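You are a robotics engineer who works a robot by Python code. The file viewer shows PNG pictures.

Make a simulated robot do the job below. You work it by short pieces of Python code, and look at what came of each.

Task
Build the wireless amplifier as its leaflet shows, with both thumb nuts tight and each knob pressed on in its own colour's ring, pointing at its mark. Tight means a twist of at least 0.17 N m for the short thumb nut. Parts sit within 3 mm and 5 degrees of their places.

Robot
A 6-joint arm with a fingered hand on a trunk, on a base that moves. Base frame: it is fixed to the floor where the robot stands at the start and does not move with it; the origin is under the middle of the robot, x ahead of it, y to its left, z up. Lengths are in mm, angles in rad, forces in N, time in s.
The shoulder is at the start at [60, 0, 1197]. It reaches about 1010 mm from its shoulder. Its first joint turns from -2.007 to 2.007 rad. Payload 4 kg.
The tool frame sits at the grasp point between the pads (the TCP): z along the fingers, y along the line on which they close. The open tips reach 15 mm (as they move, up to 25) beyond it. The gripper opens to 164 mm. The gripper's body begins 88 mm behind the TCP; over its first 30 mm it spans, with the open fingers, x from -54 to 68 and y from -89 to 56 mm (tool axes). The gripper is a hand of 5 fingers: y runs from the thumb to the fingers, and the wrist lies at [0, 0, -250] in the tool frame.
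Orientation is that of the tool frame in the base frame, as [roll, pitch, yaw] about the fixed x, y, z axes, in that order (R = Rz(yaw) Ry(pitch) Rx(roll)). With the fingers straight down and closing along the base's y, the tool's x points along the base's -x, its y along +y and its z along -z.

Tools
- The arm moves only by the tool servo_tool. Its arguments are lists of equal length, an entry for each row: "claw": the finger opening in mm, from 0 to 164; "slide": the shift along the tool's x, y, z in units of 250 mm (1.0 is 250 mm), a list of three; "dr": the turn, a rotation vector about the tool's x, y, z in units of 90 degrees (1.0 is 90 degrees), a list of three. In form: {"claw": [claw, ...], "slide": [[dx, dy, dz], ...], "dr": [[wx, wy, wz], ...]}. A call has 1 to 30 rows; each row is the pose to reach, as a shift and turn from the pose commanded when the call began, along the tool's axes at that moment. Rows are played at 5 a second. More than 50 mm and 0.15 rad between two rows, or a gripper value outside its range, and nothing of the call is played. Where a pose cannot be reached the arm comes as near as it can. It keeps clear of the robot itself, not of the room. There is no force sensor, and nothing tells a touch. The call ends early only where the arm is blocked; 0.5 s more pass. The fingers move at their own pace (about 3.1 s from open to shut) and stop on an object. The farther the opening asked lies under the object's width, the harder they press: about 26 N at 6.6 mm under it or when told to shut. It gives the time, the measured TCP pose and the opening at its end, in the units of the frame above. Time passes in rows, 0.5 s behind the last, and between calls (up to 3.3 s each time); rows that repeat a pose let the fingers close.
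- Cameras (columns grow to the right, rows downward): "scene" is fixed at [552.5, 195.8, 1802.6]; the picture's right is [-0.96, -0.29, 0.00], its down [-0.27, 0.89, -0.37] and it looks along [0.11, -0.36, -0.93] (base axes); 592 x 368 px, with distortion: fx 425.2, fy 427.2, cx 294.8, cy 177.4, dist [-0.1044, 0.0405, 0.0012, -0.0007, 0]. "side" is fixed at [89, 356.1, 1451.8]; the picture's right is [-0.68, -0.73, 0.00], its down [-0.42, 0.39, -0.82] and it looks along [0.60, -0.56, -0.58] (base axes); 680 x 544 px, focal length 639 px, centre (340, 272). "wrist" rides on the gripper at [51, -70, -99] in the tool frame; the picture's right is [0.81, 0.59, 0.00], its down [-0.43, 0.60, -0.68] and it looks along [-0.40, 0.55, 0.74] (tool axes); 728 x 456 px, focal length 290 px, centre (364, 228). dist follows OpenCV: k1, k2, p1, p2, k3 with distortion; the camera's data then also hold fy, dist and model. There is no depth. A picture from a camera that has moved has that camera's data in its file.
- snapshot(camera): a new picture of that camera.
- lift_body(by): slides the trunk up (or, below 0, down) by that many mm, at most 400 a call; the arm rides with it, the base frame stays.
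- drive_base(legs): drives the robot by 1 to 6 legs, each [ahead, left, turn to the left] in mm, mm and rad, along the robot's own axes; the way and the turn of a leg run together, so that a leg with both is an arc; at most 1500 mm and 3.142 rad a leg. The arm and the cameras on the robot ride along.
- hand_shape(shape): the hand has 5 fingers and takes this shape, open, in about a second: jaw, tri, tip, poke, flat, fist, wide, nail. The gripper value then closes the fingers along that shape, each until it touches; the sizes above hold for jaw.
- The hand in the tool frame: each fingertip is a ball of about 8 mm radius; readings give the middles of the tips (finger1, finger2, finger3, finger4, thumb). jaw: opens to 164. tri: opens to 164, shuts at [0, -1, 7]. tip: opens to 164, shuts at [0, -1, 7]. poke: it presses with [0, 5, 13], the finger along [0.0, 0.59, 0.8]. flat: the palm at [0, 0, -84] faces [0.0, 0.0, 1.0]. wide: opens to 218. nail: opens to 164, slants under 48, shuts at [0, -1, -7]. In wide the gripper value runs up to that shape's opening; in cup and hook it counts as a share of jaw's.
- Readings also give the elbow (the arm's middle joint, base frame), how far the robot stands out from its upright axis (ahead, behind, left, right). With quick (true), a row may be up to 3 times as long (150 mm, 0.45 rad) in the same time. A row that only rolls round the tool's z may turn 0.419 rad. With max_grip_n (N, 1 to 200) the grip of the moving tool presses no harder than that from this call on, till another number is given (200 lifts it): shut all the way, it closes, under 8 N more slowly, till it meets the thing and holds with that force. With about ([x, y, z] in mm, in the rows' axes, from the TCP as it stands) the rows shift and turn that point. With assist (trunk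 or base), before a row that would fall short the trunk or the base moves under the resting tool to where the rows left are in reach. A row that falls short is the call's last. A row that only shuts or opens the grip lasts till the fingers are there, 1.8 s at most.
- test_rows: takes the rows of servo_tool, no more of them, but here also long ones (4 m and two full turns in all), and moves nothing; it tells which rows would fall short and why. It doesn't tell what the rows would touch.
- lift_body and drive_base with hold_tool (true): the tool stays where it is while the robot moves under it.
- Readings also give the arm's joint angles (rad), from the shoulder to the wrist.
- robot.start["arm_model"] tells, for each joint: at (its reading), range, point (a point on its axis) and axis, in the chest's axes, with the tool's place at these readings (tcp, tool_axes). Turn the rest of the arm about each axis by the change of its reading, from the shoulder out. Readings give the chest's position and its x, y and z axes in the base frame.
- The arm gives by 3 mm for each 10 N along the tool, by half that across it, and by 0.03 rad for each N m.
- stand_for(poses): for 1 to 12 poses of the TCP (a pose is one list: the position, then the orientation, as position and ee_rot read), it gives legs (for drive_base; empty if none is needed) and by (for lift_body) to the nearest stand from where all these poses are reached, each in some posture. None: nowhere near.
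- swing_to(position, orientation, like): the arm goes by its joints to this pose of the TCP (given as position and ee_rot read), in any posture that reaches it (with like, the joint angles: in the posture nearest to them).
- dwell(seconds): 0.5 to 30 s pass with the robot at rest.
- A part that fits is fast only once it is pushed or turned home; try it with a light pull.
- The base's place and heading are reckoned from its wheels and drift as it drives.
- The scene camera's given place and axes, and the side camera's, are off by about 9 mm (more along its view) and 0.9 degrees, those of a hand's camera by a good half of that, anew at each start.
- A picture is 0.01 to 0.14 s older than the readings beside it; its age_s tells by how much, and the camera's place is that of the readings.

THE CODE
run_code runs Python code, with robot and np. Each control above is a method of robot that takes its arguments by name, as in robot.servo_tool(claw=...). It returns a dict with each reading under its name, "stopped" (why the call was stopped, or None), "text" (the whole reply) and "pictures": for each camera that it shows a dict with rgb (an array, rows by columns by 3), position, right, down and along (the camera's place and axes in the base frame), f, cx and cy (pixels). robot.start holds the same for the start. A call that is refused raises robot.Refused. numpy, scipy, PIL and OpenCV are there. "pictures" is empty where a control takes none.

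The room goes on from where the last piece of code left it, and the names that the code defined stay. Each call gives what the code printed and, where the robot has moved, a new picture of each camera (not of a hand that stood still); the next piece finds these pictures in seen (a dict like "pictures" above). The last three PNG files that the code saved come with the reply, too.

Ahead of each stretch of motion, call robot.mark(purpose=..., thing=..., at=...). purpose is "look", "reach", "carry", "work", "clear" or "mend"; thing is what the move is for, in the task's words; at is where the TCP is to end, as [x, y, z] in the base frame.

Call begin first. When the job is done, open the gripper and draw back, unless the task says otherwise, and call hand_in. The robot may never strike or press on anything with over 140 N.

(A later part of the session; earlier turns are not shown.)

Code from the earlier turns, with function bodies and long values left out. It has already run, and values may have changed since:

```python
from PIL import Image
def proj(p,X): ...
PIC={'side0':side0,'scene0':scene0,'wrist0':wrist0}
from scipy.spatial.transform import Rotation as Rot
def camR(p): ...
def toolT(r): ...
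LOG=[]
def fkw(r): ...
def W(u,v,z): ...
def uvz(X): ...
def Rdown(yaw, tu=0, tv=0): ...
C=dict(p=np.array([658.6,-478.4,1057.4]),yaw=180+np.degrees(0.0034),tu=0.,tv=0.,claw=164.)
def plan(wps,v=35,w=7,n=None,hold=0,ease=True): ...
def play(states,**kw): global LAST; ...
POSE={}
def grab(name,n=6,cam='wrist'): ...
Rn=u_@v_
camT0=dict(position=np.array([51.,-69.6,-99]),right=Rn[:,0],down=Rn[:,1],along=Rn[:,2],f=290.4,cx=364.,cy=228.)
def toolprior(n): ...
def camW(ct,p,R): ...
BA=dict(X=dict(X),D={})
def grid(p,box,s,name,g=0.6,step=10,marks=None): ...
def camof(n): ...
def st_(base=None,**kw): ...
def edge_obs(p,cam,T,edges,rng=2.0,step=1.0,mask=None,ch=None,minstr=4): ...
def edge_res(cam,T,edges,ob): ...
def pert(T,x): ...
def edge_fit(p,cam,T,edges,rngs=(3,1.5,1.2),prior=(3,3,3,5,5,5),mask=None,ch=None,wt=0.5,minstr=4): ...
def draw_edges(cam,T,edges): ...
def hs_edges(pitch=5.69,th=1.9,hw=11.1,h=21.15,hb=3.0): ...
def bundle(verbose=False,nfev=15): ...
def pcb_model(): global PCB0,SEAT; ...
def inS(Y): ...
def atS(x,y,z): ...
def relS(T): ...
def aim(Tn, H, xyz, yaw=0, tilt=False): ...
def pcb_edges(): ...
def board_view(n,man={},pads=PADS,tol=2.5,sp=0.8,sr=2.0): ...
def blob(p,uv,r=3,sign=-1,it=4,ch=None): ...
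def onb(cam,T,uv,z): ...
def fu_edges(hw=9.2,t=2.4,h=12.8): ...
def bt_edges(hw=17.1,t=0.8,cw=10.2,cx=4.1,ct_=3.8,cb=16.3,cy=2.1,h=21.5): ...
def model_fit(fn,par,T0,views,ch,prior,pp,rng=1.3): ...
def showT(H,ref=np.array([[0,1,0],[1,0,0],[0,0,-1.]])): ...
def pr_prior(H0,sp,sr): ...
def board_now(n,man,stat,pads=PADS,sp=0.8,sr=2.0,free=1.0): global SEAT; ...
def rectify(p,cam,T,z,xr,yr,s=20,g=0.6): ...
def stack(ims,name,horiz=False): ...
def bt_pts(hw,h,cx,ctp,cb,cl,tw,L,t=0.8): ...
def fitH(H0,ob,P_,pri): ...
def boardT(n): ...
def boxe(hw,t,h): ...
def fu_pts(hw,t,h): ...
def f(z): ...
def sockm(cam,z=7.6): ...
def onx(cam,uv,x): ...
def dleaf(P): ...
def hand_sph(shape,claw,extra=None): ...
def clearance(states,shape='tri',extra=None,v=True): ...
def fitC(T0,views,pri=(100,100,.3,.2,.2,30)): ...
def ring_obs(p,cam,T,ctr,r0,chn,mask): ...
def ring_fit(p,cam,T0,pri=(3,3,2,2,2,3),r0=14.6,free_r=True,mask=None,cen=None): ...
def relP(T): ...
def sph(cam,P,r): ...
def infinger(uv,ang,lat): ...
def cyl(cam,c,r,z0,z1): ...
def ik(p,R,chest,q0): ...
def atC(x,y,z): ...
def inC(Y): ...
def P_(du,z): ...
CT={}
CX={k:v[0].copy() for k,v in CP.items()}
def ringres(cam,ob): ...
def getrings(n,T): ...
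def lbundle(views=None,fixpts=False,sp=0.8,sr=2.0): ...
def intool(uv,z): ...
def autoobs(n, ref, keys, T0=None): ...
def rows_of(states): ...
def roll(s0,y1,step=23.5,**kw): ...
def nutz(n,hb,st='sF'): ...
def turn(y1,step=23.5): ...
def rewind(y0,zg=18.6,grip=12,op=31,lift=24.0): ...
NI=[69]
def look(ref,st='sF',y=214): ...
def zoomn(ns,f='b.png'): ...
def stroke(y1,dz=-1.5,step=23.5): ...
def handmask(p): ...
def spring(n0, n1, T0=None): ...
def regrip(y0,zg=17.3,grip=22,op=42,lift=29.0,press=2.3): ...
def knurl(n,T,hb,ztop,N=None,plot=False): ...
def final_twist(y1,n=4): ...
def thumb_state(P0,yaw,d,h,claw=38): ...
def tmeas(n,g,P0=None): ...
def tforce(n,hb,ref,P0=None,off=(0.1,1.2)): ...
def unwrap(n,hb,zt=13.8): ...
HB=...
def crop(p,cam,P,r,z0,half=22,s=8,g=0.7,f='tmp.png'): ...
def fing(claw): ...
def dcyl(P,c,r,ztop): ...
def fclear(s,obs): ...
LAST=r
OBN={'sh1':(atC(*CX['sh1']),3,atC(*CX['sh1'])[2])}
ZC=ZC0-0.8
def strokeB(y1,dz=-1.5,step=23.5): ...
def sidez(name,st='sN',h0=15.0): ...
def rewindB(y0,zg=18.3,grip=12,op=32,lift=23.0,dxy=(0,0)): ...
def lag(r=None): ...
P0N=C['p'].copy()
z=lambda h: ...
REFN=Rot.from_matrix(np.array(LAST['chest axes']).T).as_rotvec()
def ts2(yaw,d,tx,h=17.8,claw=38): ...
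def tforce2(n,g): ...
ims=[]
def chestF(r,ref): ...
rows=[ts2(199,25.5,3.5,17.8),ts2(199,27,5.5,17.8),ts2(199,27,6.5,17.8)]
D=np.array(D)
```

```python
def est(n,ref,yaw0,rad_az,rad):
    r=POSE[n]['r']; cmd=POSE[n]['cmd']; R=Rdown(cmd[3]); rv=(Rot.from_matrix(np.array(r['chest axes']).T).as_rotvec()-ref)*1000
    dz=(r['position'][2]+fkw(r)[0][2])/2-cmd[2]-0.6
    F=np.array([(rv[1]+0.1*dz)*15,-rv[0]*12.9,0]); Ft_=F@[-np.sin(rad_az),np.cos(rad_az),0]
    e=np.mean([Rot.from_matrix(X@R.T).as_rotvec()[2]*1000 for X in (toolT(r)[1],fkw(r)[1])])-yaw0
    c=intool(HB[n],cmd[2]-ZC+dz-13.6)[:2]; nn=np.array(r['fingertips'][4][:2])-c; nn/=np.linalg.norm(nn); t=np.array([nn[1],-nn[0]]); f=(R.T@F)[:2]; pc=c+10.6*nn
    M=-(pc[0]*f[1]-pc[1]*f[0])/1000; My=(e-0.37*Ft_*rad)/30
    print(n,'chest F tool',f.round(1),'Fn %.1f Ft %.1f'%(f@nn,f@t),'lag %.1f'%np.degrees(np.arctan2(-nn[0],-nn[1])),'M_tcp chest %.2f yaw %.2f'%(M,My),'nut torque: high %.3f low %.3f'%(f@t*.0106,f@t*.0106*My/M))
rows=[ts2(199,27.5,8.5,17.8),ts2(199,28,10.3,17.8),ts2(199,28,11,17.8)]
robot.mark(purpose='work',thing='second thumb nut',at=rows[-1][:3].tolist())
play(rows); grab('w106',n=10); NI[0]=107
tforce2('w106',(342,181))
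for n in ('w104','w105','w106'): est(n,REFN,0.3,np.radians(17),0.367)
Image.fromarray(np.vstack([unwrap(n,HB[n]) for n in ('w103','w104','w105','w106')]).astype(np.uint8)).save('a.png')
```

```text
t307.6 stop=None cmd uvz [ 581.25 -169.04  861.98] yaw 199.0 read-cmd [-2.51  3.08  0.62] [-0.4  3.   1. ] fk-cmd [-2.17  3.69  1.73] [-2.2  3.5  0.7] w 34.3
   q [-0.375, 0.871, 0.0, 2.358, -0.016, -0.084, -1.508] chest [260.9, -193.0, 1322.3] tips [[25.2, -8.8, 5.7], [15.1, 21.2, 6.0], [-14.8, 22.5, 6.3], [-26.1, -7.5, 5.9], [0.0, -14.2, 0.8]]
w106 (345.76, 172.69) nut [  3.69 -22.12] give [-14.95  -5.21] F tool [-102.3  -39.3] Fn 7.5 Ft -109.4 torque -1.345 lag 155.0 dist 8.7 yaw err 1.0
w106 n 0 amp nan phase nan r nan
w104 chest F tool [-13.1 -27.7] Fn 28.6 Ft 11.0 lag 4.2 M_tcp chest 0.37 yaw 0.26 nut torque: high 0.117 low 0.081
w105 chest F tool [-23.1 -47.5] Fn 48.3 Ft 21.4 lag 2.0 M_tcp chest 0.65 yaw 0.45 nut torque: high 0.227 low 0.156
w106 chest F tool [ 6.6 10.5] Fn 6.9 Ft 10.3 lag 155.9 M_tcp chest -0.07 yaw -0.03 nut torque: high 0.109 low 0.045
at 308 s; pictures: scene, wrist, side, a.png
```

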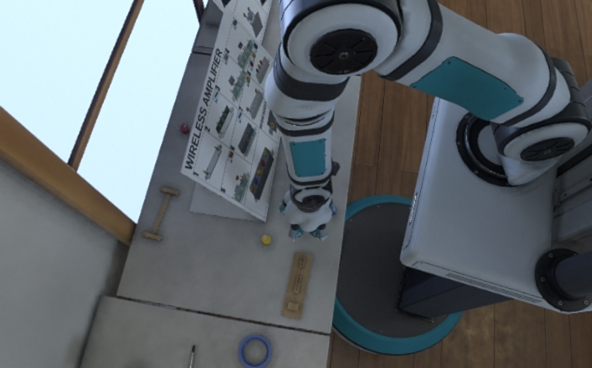

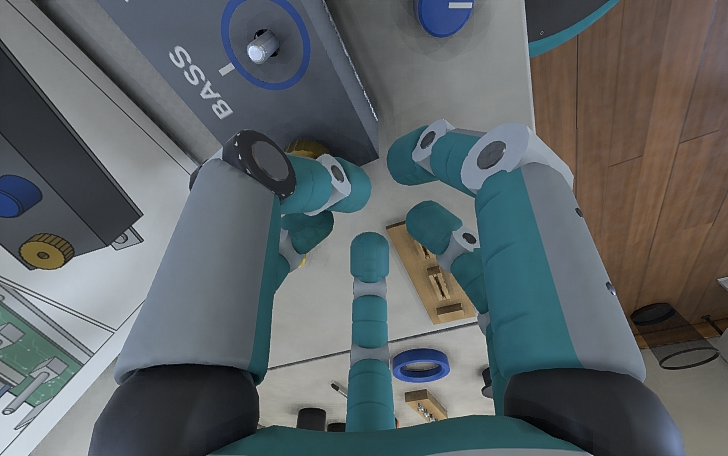

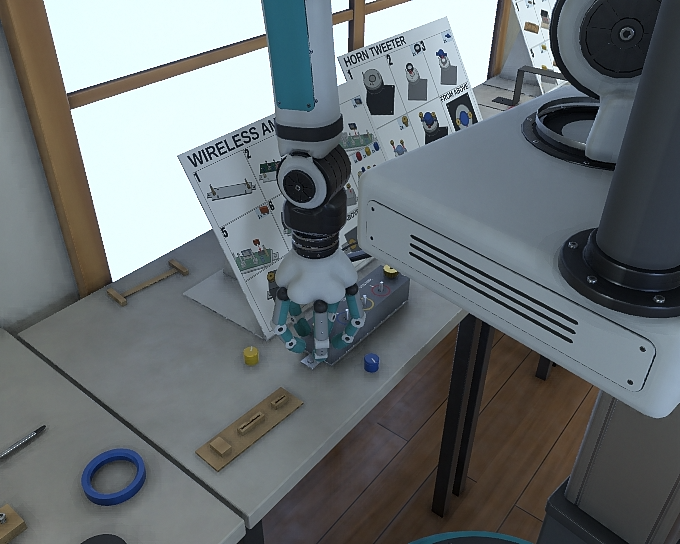

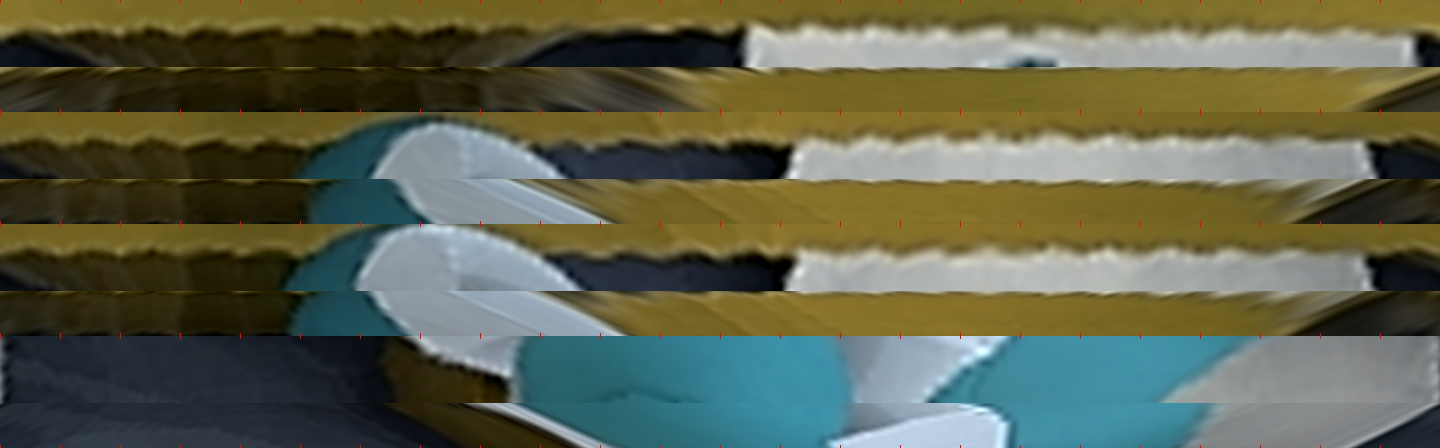

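```python
R=Rdown(199)
rows=[st_(d=R@np.array([1.5,1.5,-5]),claw=46),st_(d=R@np.array([0,-2,-14]),claw=46),st_(p=np.r_[P0N[:2],ZC+36]+R@np.array([4,12,0]),claw=46),st_(p=np.r_[P0N[:2],ZC+38]+R@np.array([1,6,0]),claw=46)]
robot.mark(purpose='clear',thing='second thumb nut',at=rows[-1][:3].tolist())
play(rows); grab('w107',n=12); NI[0]=108
uv=proj(camof('w107'),atC(*CX['sN'][:2],13.6)); hb=blob(PIC['w107'],uv,8,-1); hb=blob(PIC['w107'],hb,5.5,-1); HB['w107']=hb; print(uv,hb)
knurl('w107',toolprior('w107'),hb,13.6,24); sidez('s107')
Image.fromarray(np.vstack([unwrap(n,HB[n]) for n in ('w103','w104','w105','w107')]).astype(np.uint8)).save('a.png')
```

```text
t308.9 stop=None cmd uvz [ 595.26 -188.72  882.18] yaw 199.0 read-cmd [-1.08  1.91  0.82] [1.5 3.7 1. ] fk-cmd [-1.17  0.26  0.85] [-1.   4.3 -1.2] w 47.1
   q [-0.297, 0.806, 0.0, 2.365, -0.065, -0.026, -1.536] chest [261.8, -195.0, 1322.1] tips [[29.0, -9.2, 7.2], [17.8, 25.0, 6.0], [-18.0, 24.6, 6.3], [-30.5, -10.1, 7.0], [0.0, -30.8, 6.1]]
[358.5  178.81] (361.13, 180.15)
w107 n 203 amp 0.082 phase 0.1 r 12.07
s107 (317.89, 326.28) top 7.09
at 309 s; pictures: scene, wrist, side, a.png
```

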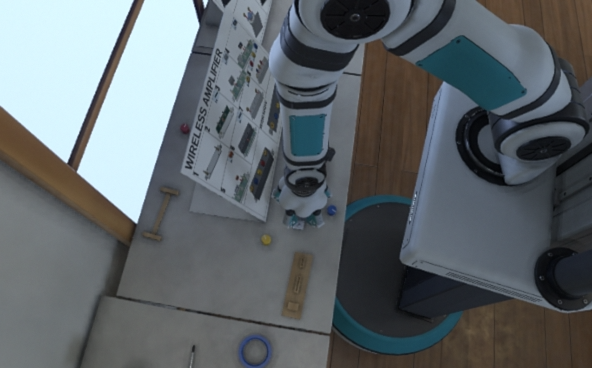

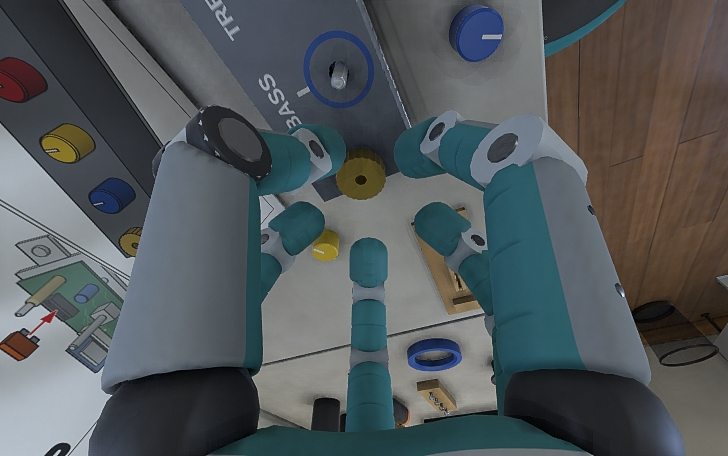

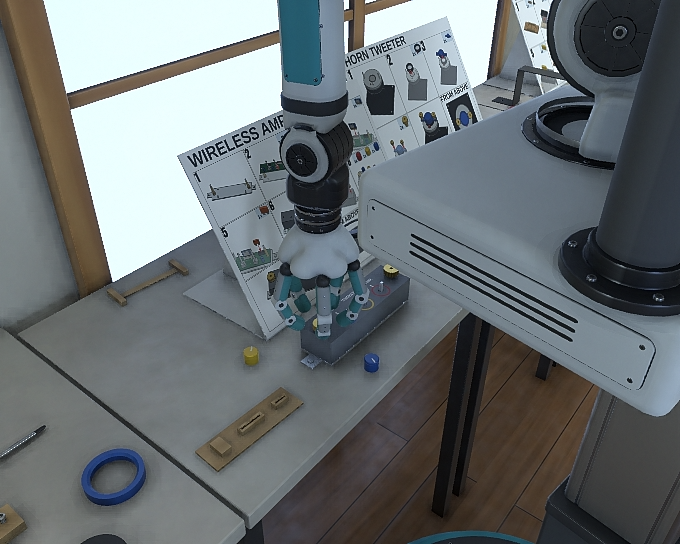

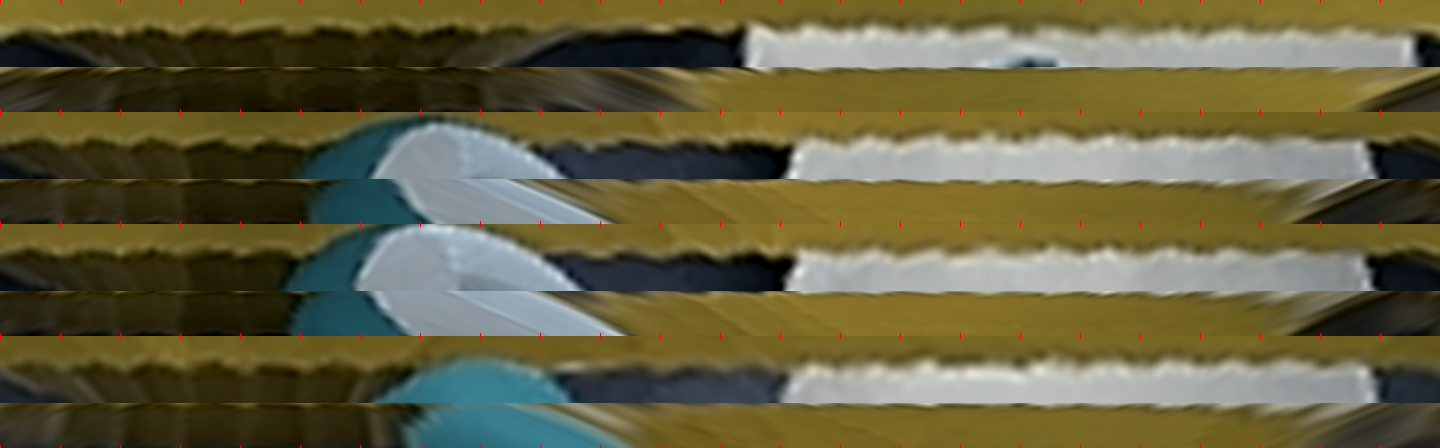

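```python
L=[]
for n in ('w74','w75','w76','w77','w78','w80','w81','w82','w83'):
    cam=camof(n); uv=proj(cam,atC(*CX['sF'][:2],13.7)); hb=blob(PIC[n],uv,8,-1); hb=blob(PIC[n],hb,6,-1); HB[n]=hb
    try: knurl(n,toolprior(n),hb,13.7,24)
    except Exception as e: print(n,e)
    L.append(unwrap(n,hb))
Image.fromarray(np.vstack(L).astype(np.uint8)).save('a.png')
```

```text
w74 n 116 amp 0.084 phase 2.8 r 12.37
w75 n 203 amp 0.059 phase 4.6 r 12.39
w76 n 186 amp 0.041 phase 4.4 r 12.21
w77 n 158 amp 0.063 phase 3.7 r 12.30
w78 n 136 amp 0.041 phase 13.1 r 12.43
w80 n 203 amp 0.043 phase 1.3 r 12.33
w81 n 137 amp 0.005 phase 2.7 r 12.42
w82 n 87 amp 0.025 phase 0.2 r 12.28
w83 n 203 amp 0.018 phase 0.2 r 12.50
at 309 s; pictures: a.png
```

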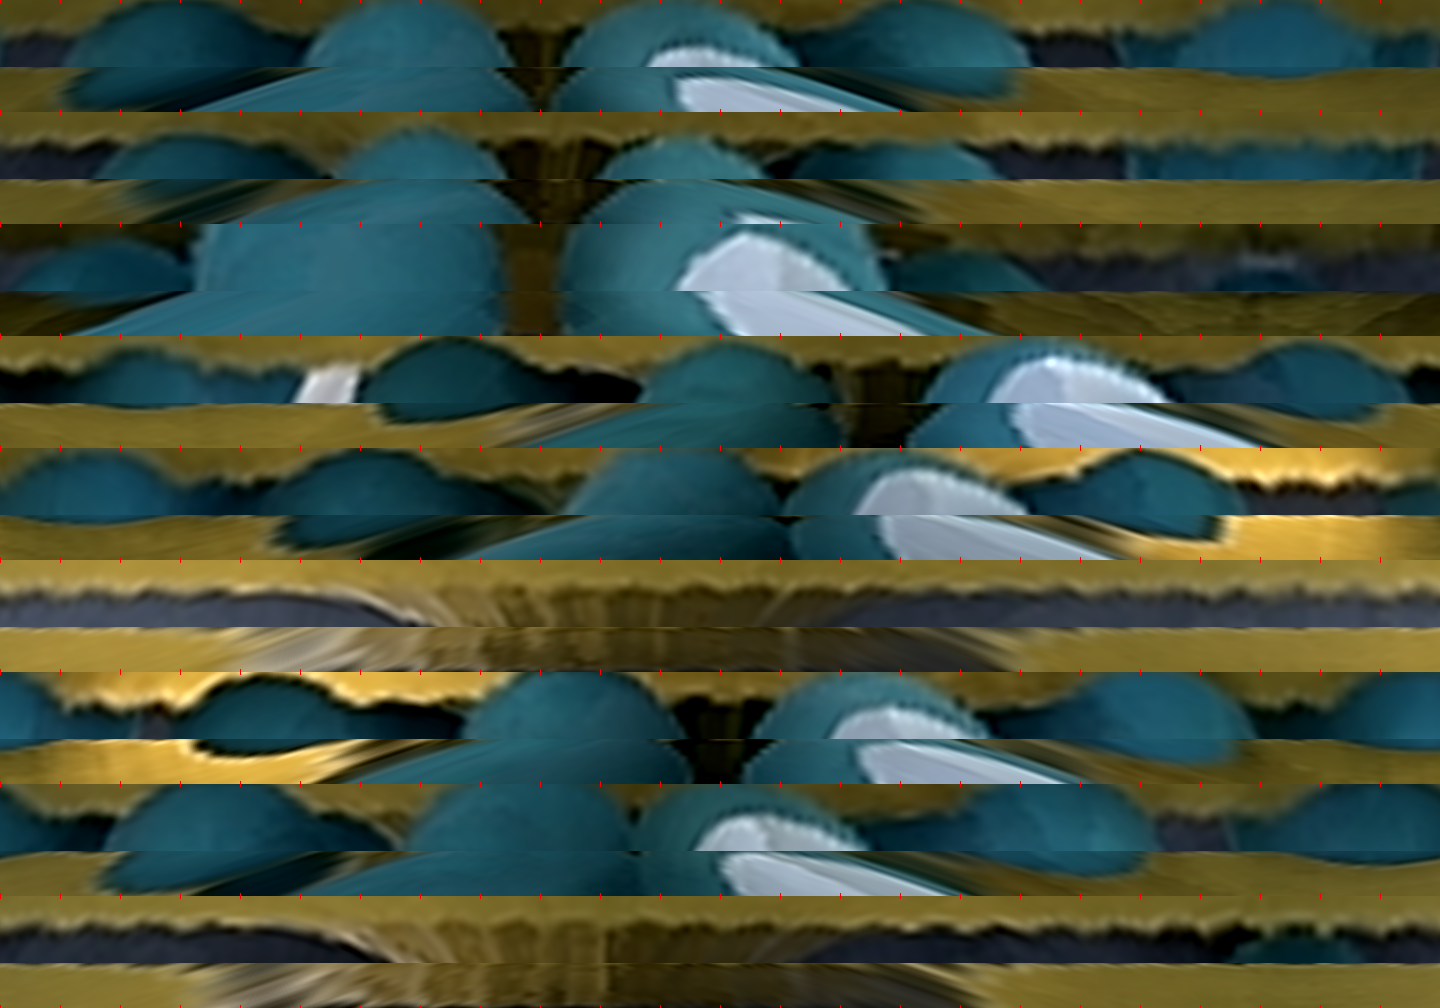

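```python
z=lambda h:np.r_[P0N[:2],ZC+h]
rows=[st_(p=z(31),yaw=204,claw=38),st_(p=z(22),yaw=209,claw=33),st_(p=z(17.6),yaw=210,claw=30),st_(p=z(17.6),yaw=210,claw=0),st_(p=z(16.6),yaw=210,claw=0)]
print([fclear(s,OBN)['sh1'] for s in rows[:3]])
robot.mark(purpose='reach',thing='second thumb nut',at=rows[-1][:3].tolist())
play(rows,max_grip_n=200); lag(); grab('w108'); 
rows=[ts2(205,3,0,16.6,0),ts2(197,6,0.5,16.6,0),ts2(191,8,1,16.6,0),ts2(188,8,1,16.6,0)]
robot.mark(purpose='work',thing='second thumb nut',at=rows[-1][:3].tolist())
play(rows); lag(); grab('w109',n=8); NI[0]=110
def est2(n,ref,yaw0,rad_az,rad,g):
    r=POSE[n]['r']; cmd=POSE[n]['cmd']; R=Rdown(cmd[3]); rv=(Rot.from_matrix(np.array(r['chest axes']).T).as_rotvec()-ref)*1000
    hb=blob(PIC[n],g,9,-1); hb=blob(PIC[n],hb,6,-1); HB[n]=hb
    dz=(r['position'][2]+fkw(r)[0][2])/2-cmd[2]-0.6
    F=np.array([(rv[1]+0.1*dz)*15,-rv[0]*12.9,0]); Ft_=F@[-np.sin(rad_az),np.cos(rad_az),0]
    e=np.mean([Rot.from_matrix(X@R.T).as_rotvec()[2]*1000 for X in (toolT(r)[1],fkw(r)[1])])-yaw0
    c=intool(hb,cmd[2]-ZC+dz-13.6)[:2]; f=(R.T@F)[:2]; Mf=-(c[0]*f[1]-c[1]*f[0])/1000
    print(n,hb,'nut',c,'F tool',f.round(1),'yaw %.1f'%e,'nut torque b=0: %.3f  b=.37,k=.65: %.3f  b=.37,k=1: %.3f'%(e/30-Mf,(e-0.37*Ft_*rad)/30-.65*Mf,(e-0.37*Ft_*rad)/19.6-Mf))
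est2('w108',REFN,0,np.radians(17),0.367,(369,214)); est2('w109',REFN,0,np.radians(17),0.367,(365,205))
zoomn(['w108','w109'])
```

```text
[13.8, 14.1, 14.1]
t310.5 stop=None cmd uvz [ 597.39 -194.42  860.78] yaw 210.0 read-cmd [0.73 1.1  0.32] [-0.6  4.3  3. ] fk-cmd [-2.07  0.88  0.11] [-0.7  5.5  2.9] w 30.9
   q [-0.279, 0.88, 0.0, 2.327, -0.037, -0.061, -1.778] chest [261.9, -194.8, 1322.1] tips [[17.6, -5.5, 3.7], [9.8, 13.5, 3.2], [-9.3, 14.1, 3.2], [-16.4, -6.1, 2.7], [-0.8, -16.9, 3.3]]
lag [-1. -0.  3. -2.  3.] R [18.4 16.7 16.9 17.5 16.9]
t311.7 stop=None cmd uvz [ 596.39 -186.42  860.78] yaw 188.0 read-cmd [-0.56 -3.04 -0.98] [-5.5 -0.8 -2. ] fk-cmd [-1.26 -2.41  0.45] [-5.7  0.  -2.3] w 30.9
   q [-0.304, 0.88, 0.0, 2.328, 0.091, -0.066, -1.492] chest [262.4, -196.4, 1322.5] tips [[14.2, -12.2, 2.8], [12.2, 6.6, 1.5], [-5.2, 13.1, 2.4], [-18.0, -3.7, 3.9], [0.2, -19.6, 4.6]]
lag [23. 26. 14.  6. -1.] R [18.7 13.9 14.1 18.4 19.6]
w108 (369.89, 213.93) nut [-0.21  0.31] F tool [0.5 0.3] yaw 2.9 nut torque b=0: 0.097  b=.37,k=.65: 0.097  b=.37,k=1: 0.148
w109 (364.04, 210.58) nut [-0.97 -3.11] F tool [ -4.3 -24.7] yaw -2.2 nut torque b=0: -0.062  b=.37,k=.65: 0.048  b=.37,k=1: 0.074
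at 312 s; pictures: scene, wrist, side, b.png
```

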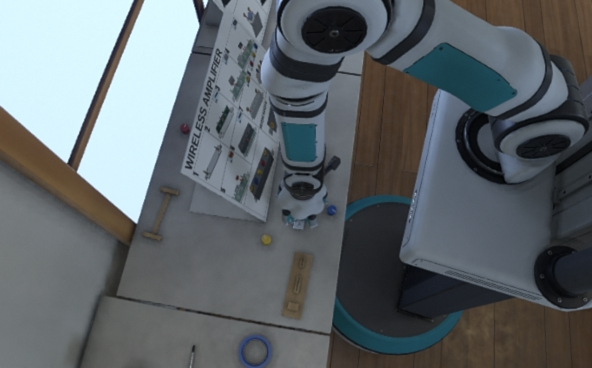

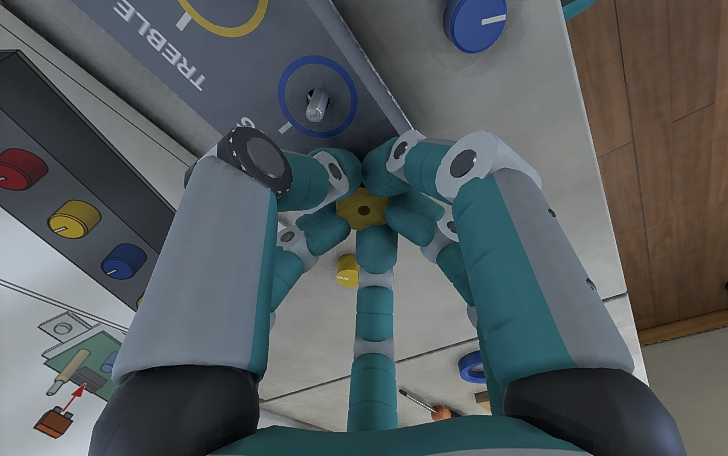

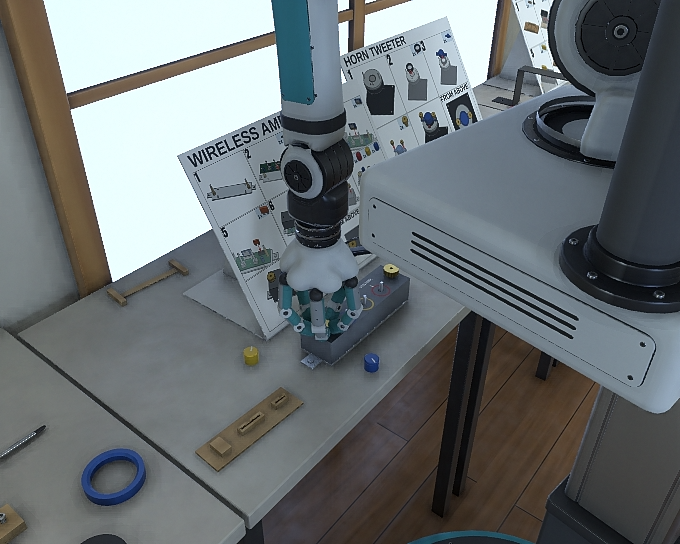

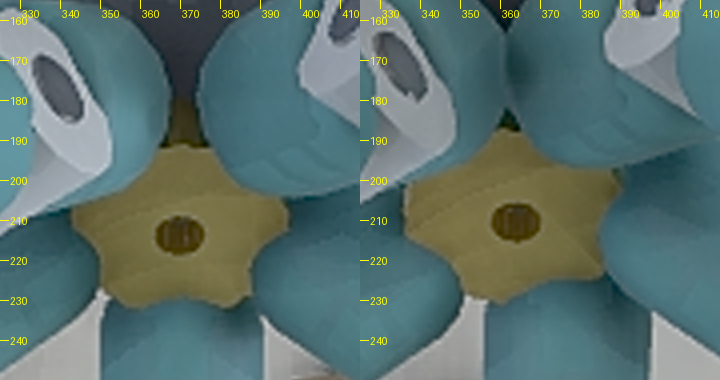

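```python
rows=[ts2(188,10.5,2,16.4,0),ts2(188,12,4.5,16.4,0),ts2(188,12,6.5,16.4,0),ts2(188,12,7,16.4,0)]
robot.mark(purpose='work',thing='second thumb nut',at=rows[-1][:3].tolist())
play(rows); lag(); grab('w110',n=8); NI[0]=111
est2('w110',REFN,0,np.radians(17),0.367,(362,210)); zoomn(['w109','w110'])
for n in ('w108','w109','w110'):
    r=POSE[n]['r']; print(n,(Rot.from_matrix(np.array(r['chest axes']).T).as_rotvec()-REFN)*1000,Rdown(POSE[n]['cmd'][3]).T@(toolprior(n)[0]-POSE[n]['cmd'][:3])*4/3)
```

```text
t312.5 stop=None cmd uvz [ 590.39 -182.42  860.58] yaw 188.0 read-cmd [ 3.8  -5.8  -0.08] [-5.6 -7.8 -5.1] fk-cmd [ 3.66 -4.32  0.5 ] [-5.6 -8.6 -7.1] w 31.8
   q [-0.316, 0.88, 0.0, 2.337, 0.113, -0.084, -1.497] chest [263.7, -197.0, 1322.7] tips [[12.8, -13.3, 3.1], [11.1, 5.0, -0.6], [-3.8, 10.9, 0.7], [-18.6, -5.6, 4.1], [-0.3, -22.5, 5.4]]
lag [28. 30. 17.  1.  1.] R [18.5 12.2 11.5 19.4 22.5]
w110 (357.68, 209.38) nut [-2.98 -5.12] F tool [-17.4 -33.7] yaw -6.1 nut torque b=0: -0.192  b=.37,k=.65: -0.033  b=.37,k=1: -0.050
w108 [ 0.  -0.   0.1] [-0.06  1.4  -0.03]
w109 [ 1.85  0.6  -0.3 ] [ 0.54 -2.57  0.31]
w110 [ 2.4  1.5 -0.3] [-4.29 -4.84  0.15]
at 313 s; pictures: scene, wrist, side, b.png
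```

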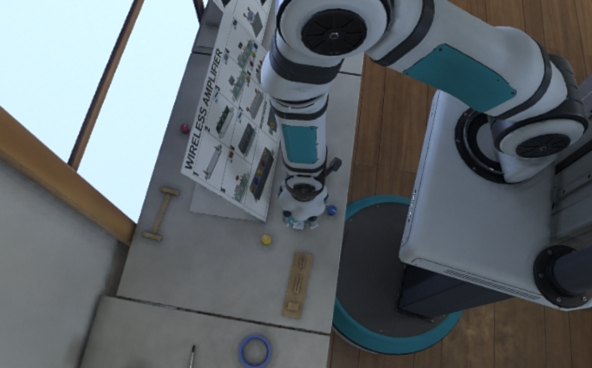

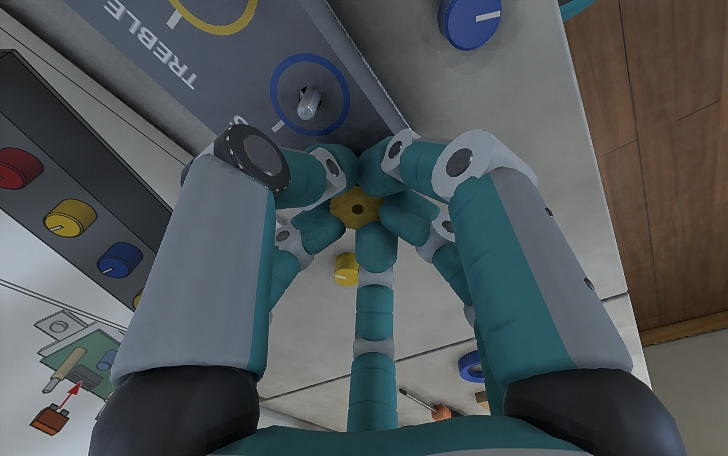

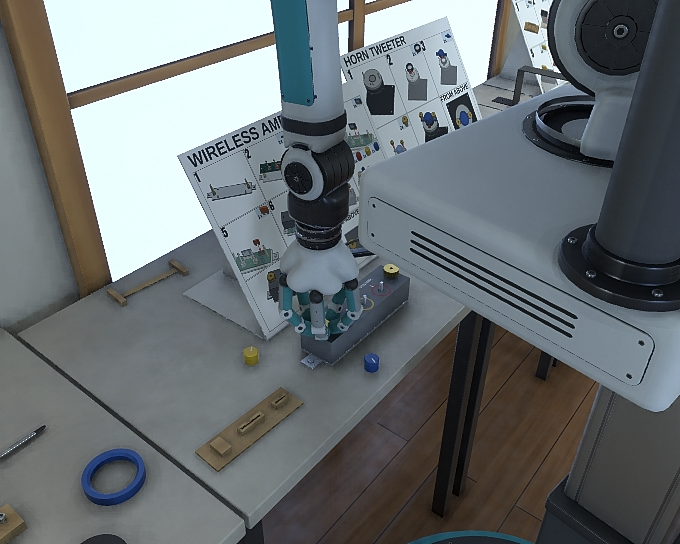

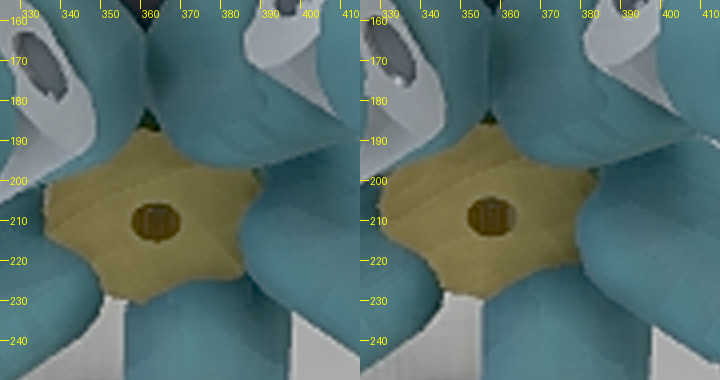

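```python
rows=[ts2(185,14.5,7,16.4,0),ts2(181,16.5,7,16.4,0),ts2(177,17,7,16.4,0),ts2(175,17,7,16.4,0)]
robot.mark(purpose='work',thing='second thumb nut',at=rows[-1][:3].tolist())
play(rows); lag(); grab('w111',n=8); NI[0]=112
est2('w111',REFN,0,np.radians(17),0.367,(357,203)); zoomn(['w110','w111'])
for n in ('w110','w111'):
    r=POSE[n]['r']; print(n,(Rot.from_matrix(np.array(r['chest axes']).T).as_rotvec()-REFN)*1000,Rdown(POSE[n]['cmd'][3]).T@(toolprior(n)[0]-POSE[n]['cmd'][:3])*4/3)
```

```text
t313.8 stop=None cmd uvz [ 594.39 -176.28  860.58] yaw 175.0 read-cmd [-11.03   0.18  -0.08] [-7.9  7.7 -4.3] fk-cmd [-10.1    0.35  -0.04] [-8.5  7.3 -3.6] w 30.0
   q [-0.342, 0.881, 0.0, 2.339, 0.056, -0.068, -1.189] chest [259.5, -194.3, 1321.5] tips [[2.9, -9.6, -3.0], [6.8, -0.8, -6.5], [0.8, 5.3, -3.8], [-10.1, 2.9, -0.5], [-0.4, -19.8, 3.9]]
lag [55. 61. 45. 34.  1.] R [10.   6.8  5.4 10.5 19.8]
w111 (350.36, 184.58) nut [  2.54 -17.49] F tool [29.  -6.4] yaw -3.9 nut torque b=0: 0.361  b=.37,k=.65: 0.166  b=.37,k=1: 0.257
w110 [ 2.4  1.5 -0.3] [-4.29 -4.84  0.15]
w111 [ 0.3 -1.9  1.6] [10.09 -1.77 -0.02]
at 314 s; pictures: scene, wrist, side, b.png
```

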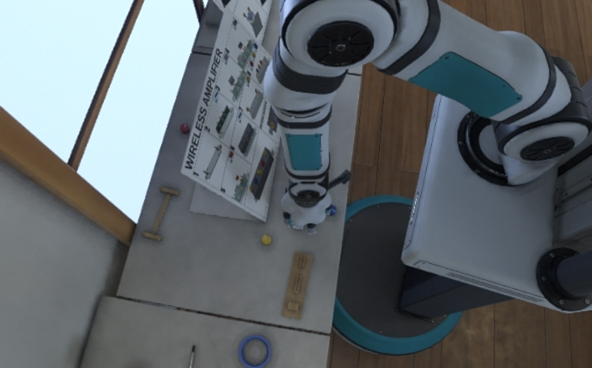

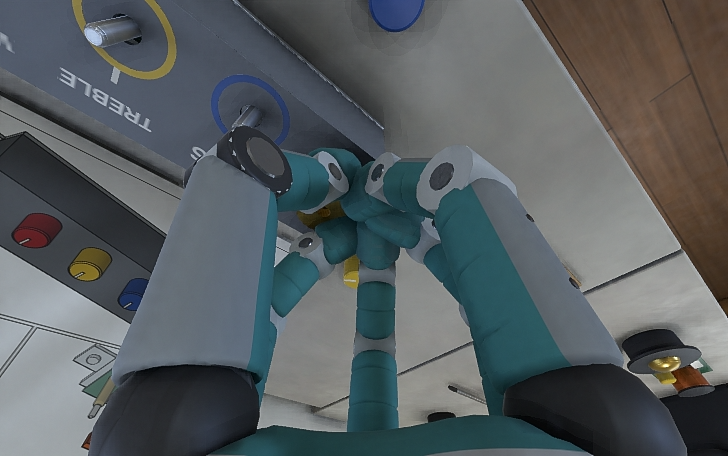

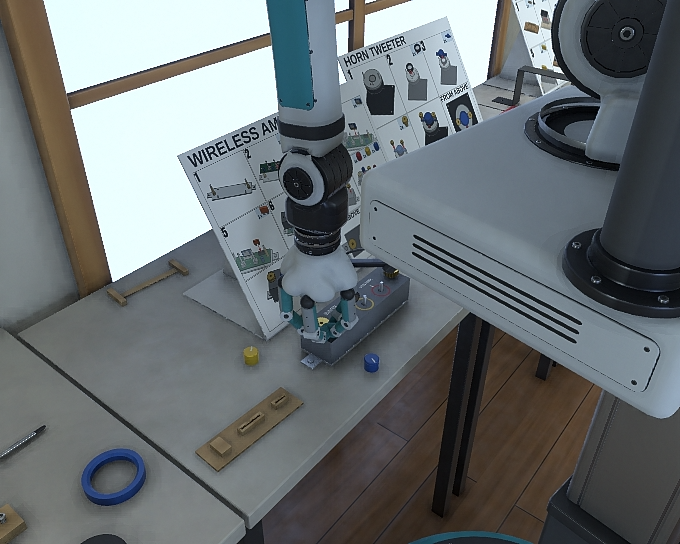

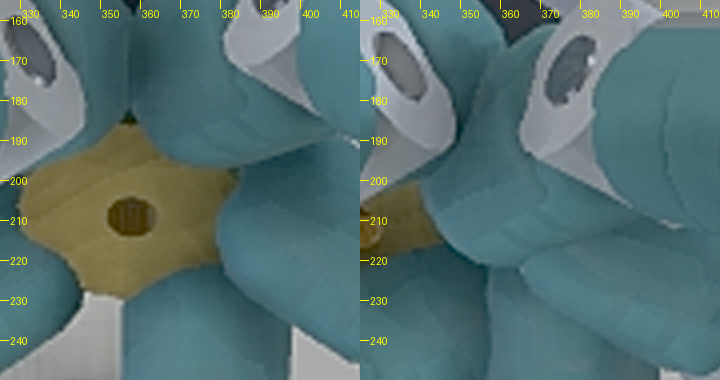

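```python
R=Rdown(175)
rows=[st_(d=R@np.array([8,-1,-2])),st_(d=R@np.array([9,-1,-11]),claw=8),st_(d=R@np.array([6,-4,-20]),claw=25),st_(p=np.r_[P0N[:2],ZC+42]+R@np.array([5,6,0]),claw=40),st_(p=np.r_[P0N[:2],ZC+42]+R@np.array([2,4,0]),claw=46)]
robot.mark(purpose='mend',thing='second thumb nut',at=rows[-1][:3].tolist())
play(rows); grab('w112',n=12); NI[0]=113
uv=proj(camof('w112'),atC(*CX['sN'][:2],13.6)); hb=blob(PIC['w112'],uv,8,-1); hb=blob(PIC['w112'],hb,5.5,-1); HB['w112']=hb; print(uv,hb)
knurl('w112',toolprior('w112'),hb,13.6,24)
Image.fromarray(np.vstack([unwrap(n,HB[n]) for n in ('w103','w107','w108','w109','w110','w112')]).astype(np.uint8)).save('a.png')
```

```text
t315.3 stop=None cmd uvz [ 596.34 -190.08  886.18] yaw 175.0 read-cmd [-0.57  1.63  0.02] [-1.6  0.1  0.7] fk-cmd [-1.79  1.81  0.63] [-2.5 -0.3  1.7] w 43.4
   q [-0.297, 0.792, 0.0, 2.372, 0.047, -0.023, -1.232] chest [261.3, -194.3, 1321.8] tips [[29.4, -8.9, 6.5], [18.8, 24.1, 6.1], [-17.6, 23.7, 7.6], [-29.2, -9.1, 7.1], [-0.4, -30.0, 6.7]]
[360.38 178.22] (361.7, 178.04)
w112 n 200 amp 0.071 phase 0.2 r 12.11
at 315 s; pictures: scene, wrist, side, a.png
```

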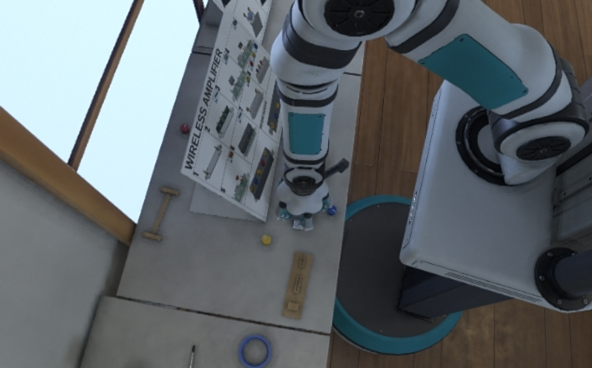

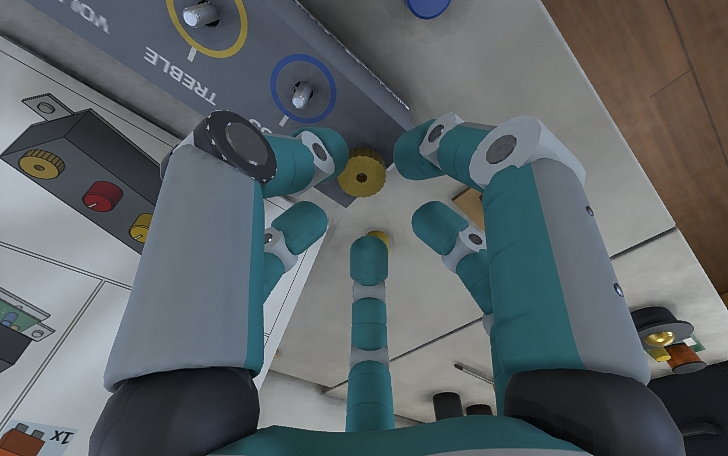

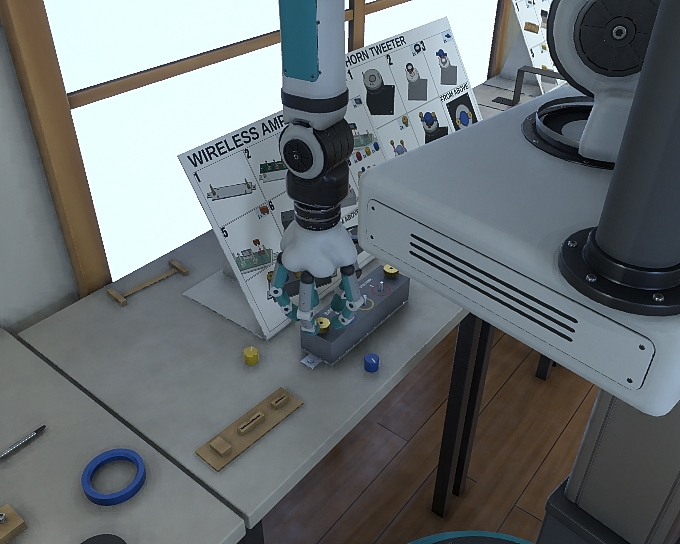

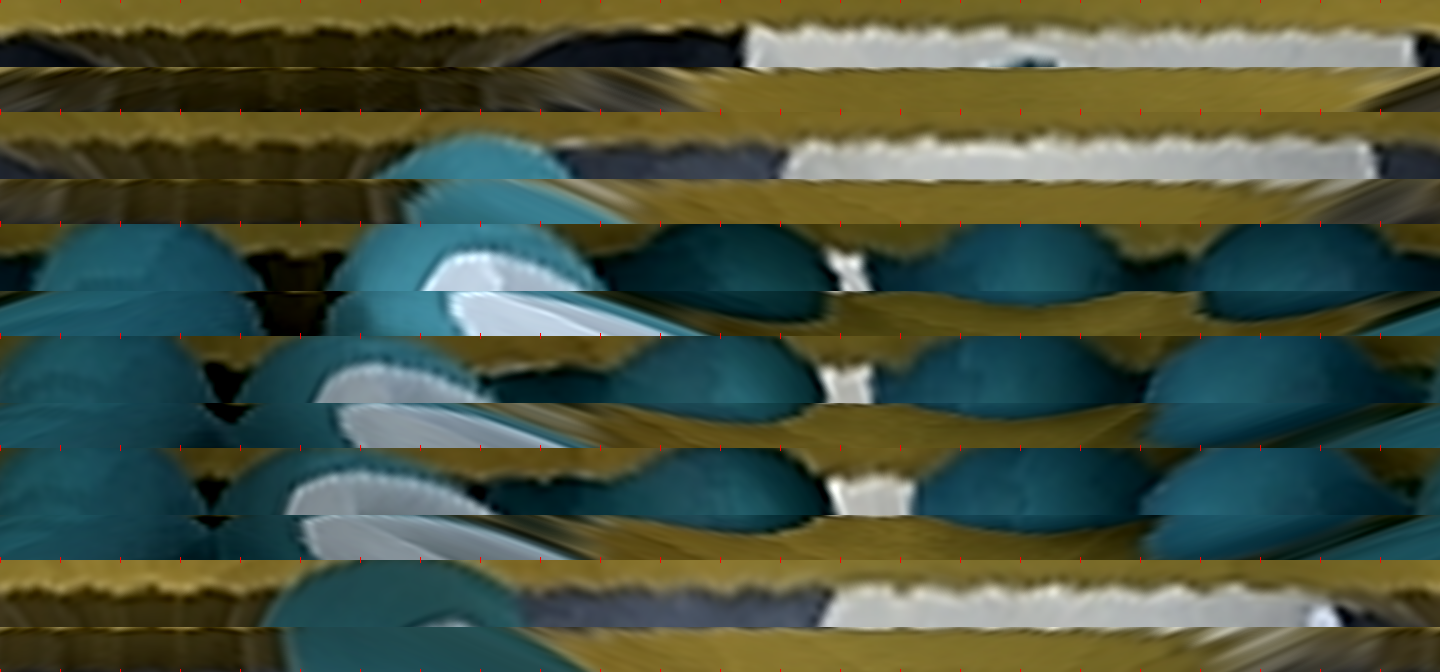

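```python
P0B=P0N.copy(); P0N=W(599.9,-370.7,0); z=lambda h:np.r_[P0N[:2],ZC+h]
Y=72
pl=plan([dict(p=W(598,-280,892),yaw=125,claw=40),dict(p=z(33),yaw=Y+6,claw=35),dict(p=z(17.8),yaw=Y,claw=31)],v=30,w=8)
print(len(pl),clearance(pl,'jaw',v=False),[min(fclear(s,{k:(atC(*CX[k]),3,atC(*CX[k])[2]) for k in ('sh1','sh2','sh3')}).values()) for s in pl])
robot.mark(purpose='reach',thing='first thumb nut',at=pl[-1][:3].tolist())
play(pl); grab('w113',n=8); REFA=Rot.from_matrix(np.array(LAST['chest axes']).T).as_rotvec(); NI[0]=114
hb=blob(PIC['w113'],(369,212),9,-1); hb=blob(PIC['w113'],hb,6,-1); print(hb,intool(hb,4.2)); knurl('w113',toolprior('w113'),hb,13.6,24); zoomn(['w113'])
```

```text
15 65.52341838273497 [12.5, 11.2, 13.1, 18.6, 17.6, 16.5, 17.7, 16.7, 13.8, 16.4, 9.5, 9.4, 12.0, 9.5, 7.8]
t318.8 stop=None cmd uvz [ 599.9  -370.7   861.98] yaw 72.0 read-cmd [-0.17  1.34  1.02] [-0.8  0.9 -1.6] fk-cmd [0.68 0.82 0.62] [-0.6  0.2 -0.6] w 30.3
   q [0.267, 0.881, 0.0, 2.26, 0.386, 0.0, -0.335] chest [262.8, -195.1, 1322.3] tips [[22.1, -6.9, 6.6], [14.1, 19.3, 6.2], [-12.7, 17.5, 6.0], [-22.0, -6.5, 5.9], [-0.6, -23.1, 6.7]]
(371.19, 211.17) [0.45 0.42 4.2 ]
w113 n 203 amp 0.068 phase 2.2 r 12.50
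at 319 s; pictures: scene, wrist, side, b.png
```

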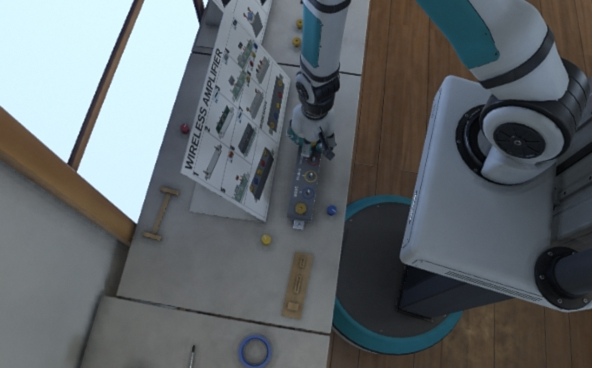

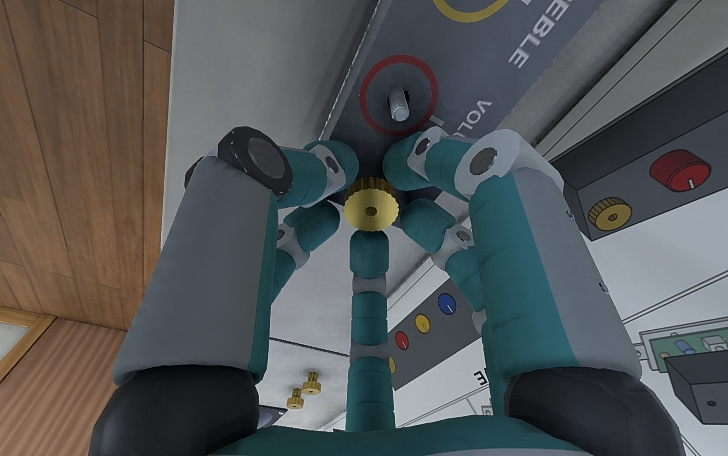

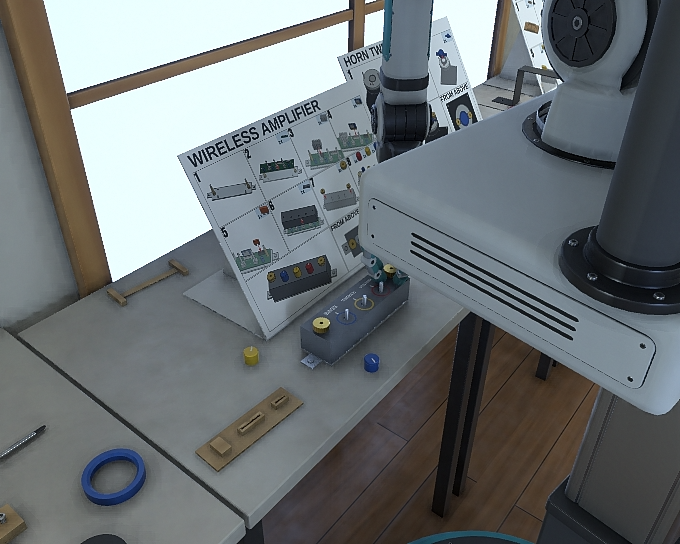

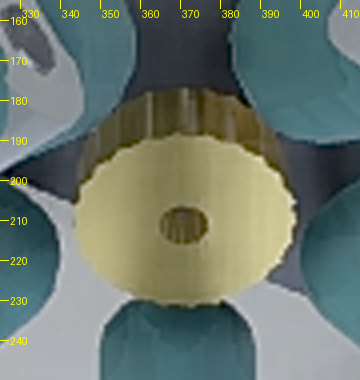

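```python
rows=[st_(p=z(17.4),claw=0),st_(p=z(15.2),claw=0)]
robot.mark(purpose='work',thing='first thumb nut',at=ts2(50,12,6,15,0)[:3].tolist())
rows+=[ts2(68,4,0,15,0),ts2(61,8,1,15,0),ts2(54,10.5,3,15,0),ts2(50,12,5,15,0),ts2(49,12,5.5,15,0)]
play(rows,max_grip_n=200); lag(); grab('w114',n=8); NI[0]=115
est2('w114',REFA,-1.1,np.radians(-14),0.395,(360,210)); zoomn(['w113','w114'])
r=LAST; print((Rot.from_matrix(np.array(r['chest axes']).T).as_rotvec()-REFA)*1000,Rdown(C['yaw']).T@(toolprior('w114')[0]-C['p'])*4/3)
knurl('w114',toolprior('w114'),HB['w114'],13.6,24)
```

```text
t320.9 stop=None cmd uvz [ 611.92 -376.15  859.18] yaw 49.0 read-cmd [-14.11   4.63   2.42] [19.3 13.3 14.9] fk-cmd [-13.85   5.33   1.73] [16.2 11.9 14.8] w 19.6
   q [0.279, 0.89, 0.0, 2.241, 0.408, 0.031, 0.017] chest [258.4, -195.0, 1321.8] tips [[14.7, -11.0, 6.5], [13.6, 9.1, 5.4], [-4.2, 14.2, 5.5], [-15.3, -0.8, 5.3], [0.1, -17.8, 5.8]]
lag [19. 20. 20. 15. -0.] R [18.4 16.4 14.8 15.3 17.8]
w114 (371.95, 210.55) nut [ 1.54 -0.57] F tool [-22.2 -29.5] yaw 15.9 nut torque b=0: 0.473  b=.37,k=.65: 0.524  b=.37,k=1: 0.802
[-0.2 -2.6 -0.1] [ -6.8  -13.13  -1.6 ]
w114 n 109 amp 0.060 phase 2.7 r 12.47
at 321 s; pictures: scene, wrist, side, b.png
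```

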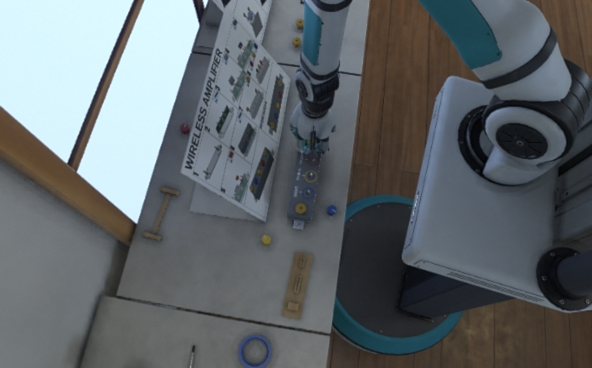

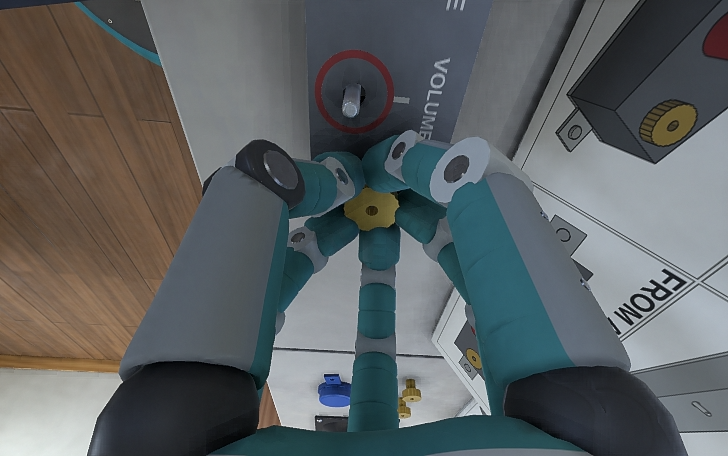

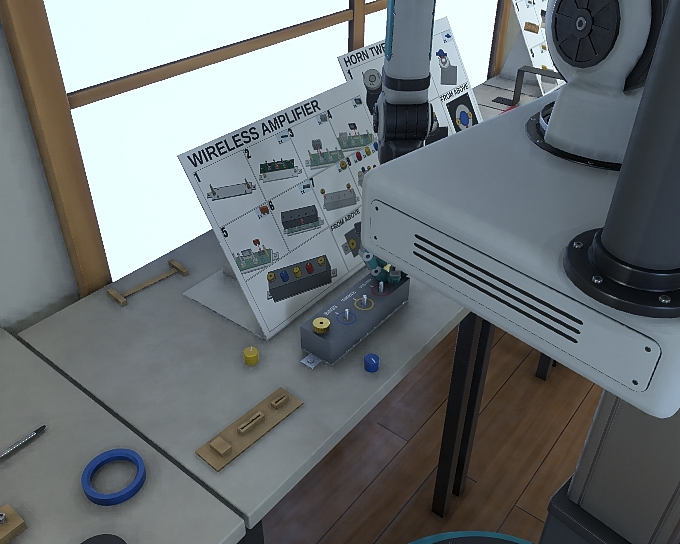

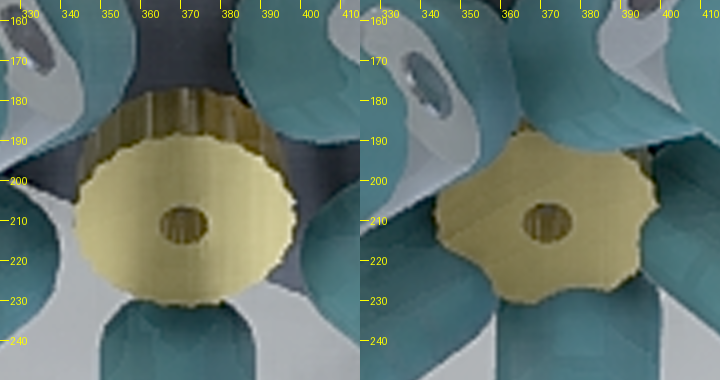

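```python
ims=[]
for n,k in (('w97','y'),('w101','y'),('w107','y'),('w103','b'),('w107','b'),('w87','b')):
    cam=camW(BA['ct'],*CT[n]) if n in CT else camof(n); P=W(666.5,-114,816) if k=='y' else W(522,-213,816)
    ims.append(np.array(crop(PIC[n],cam,P,None,799.5,half=44,s=5,g=0.7)))
Image.fromarray(np.vstack([np.hstack(ims[:3]),np.hstack(ims[3:])])).save('a.png')
grid(PIC['w93'],(0,300,60,350),12,'b.png',g=0.7)
import os; os.remove('tmp.png')
```

```text
at 321 s; pictures: a.png, b.png
```

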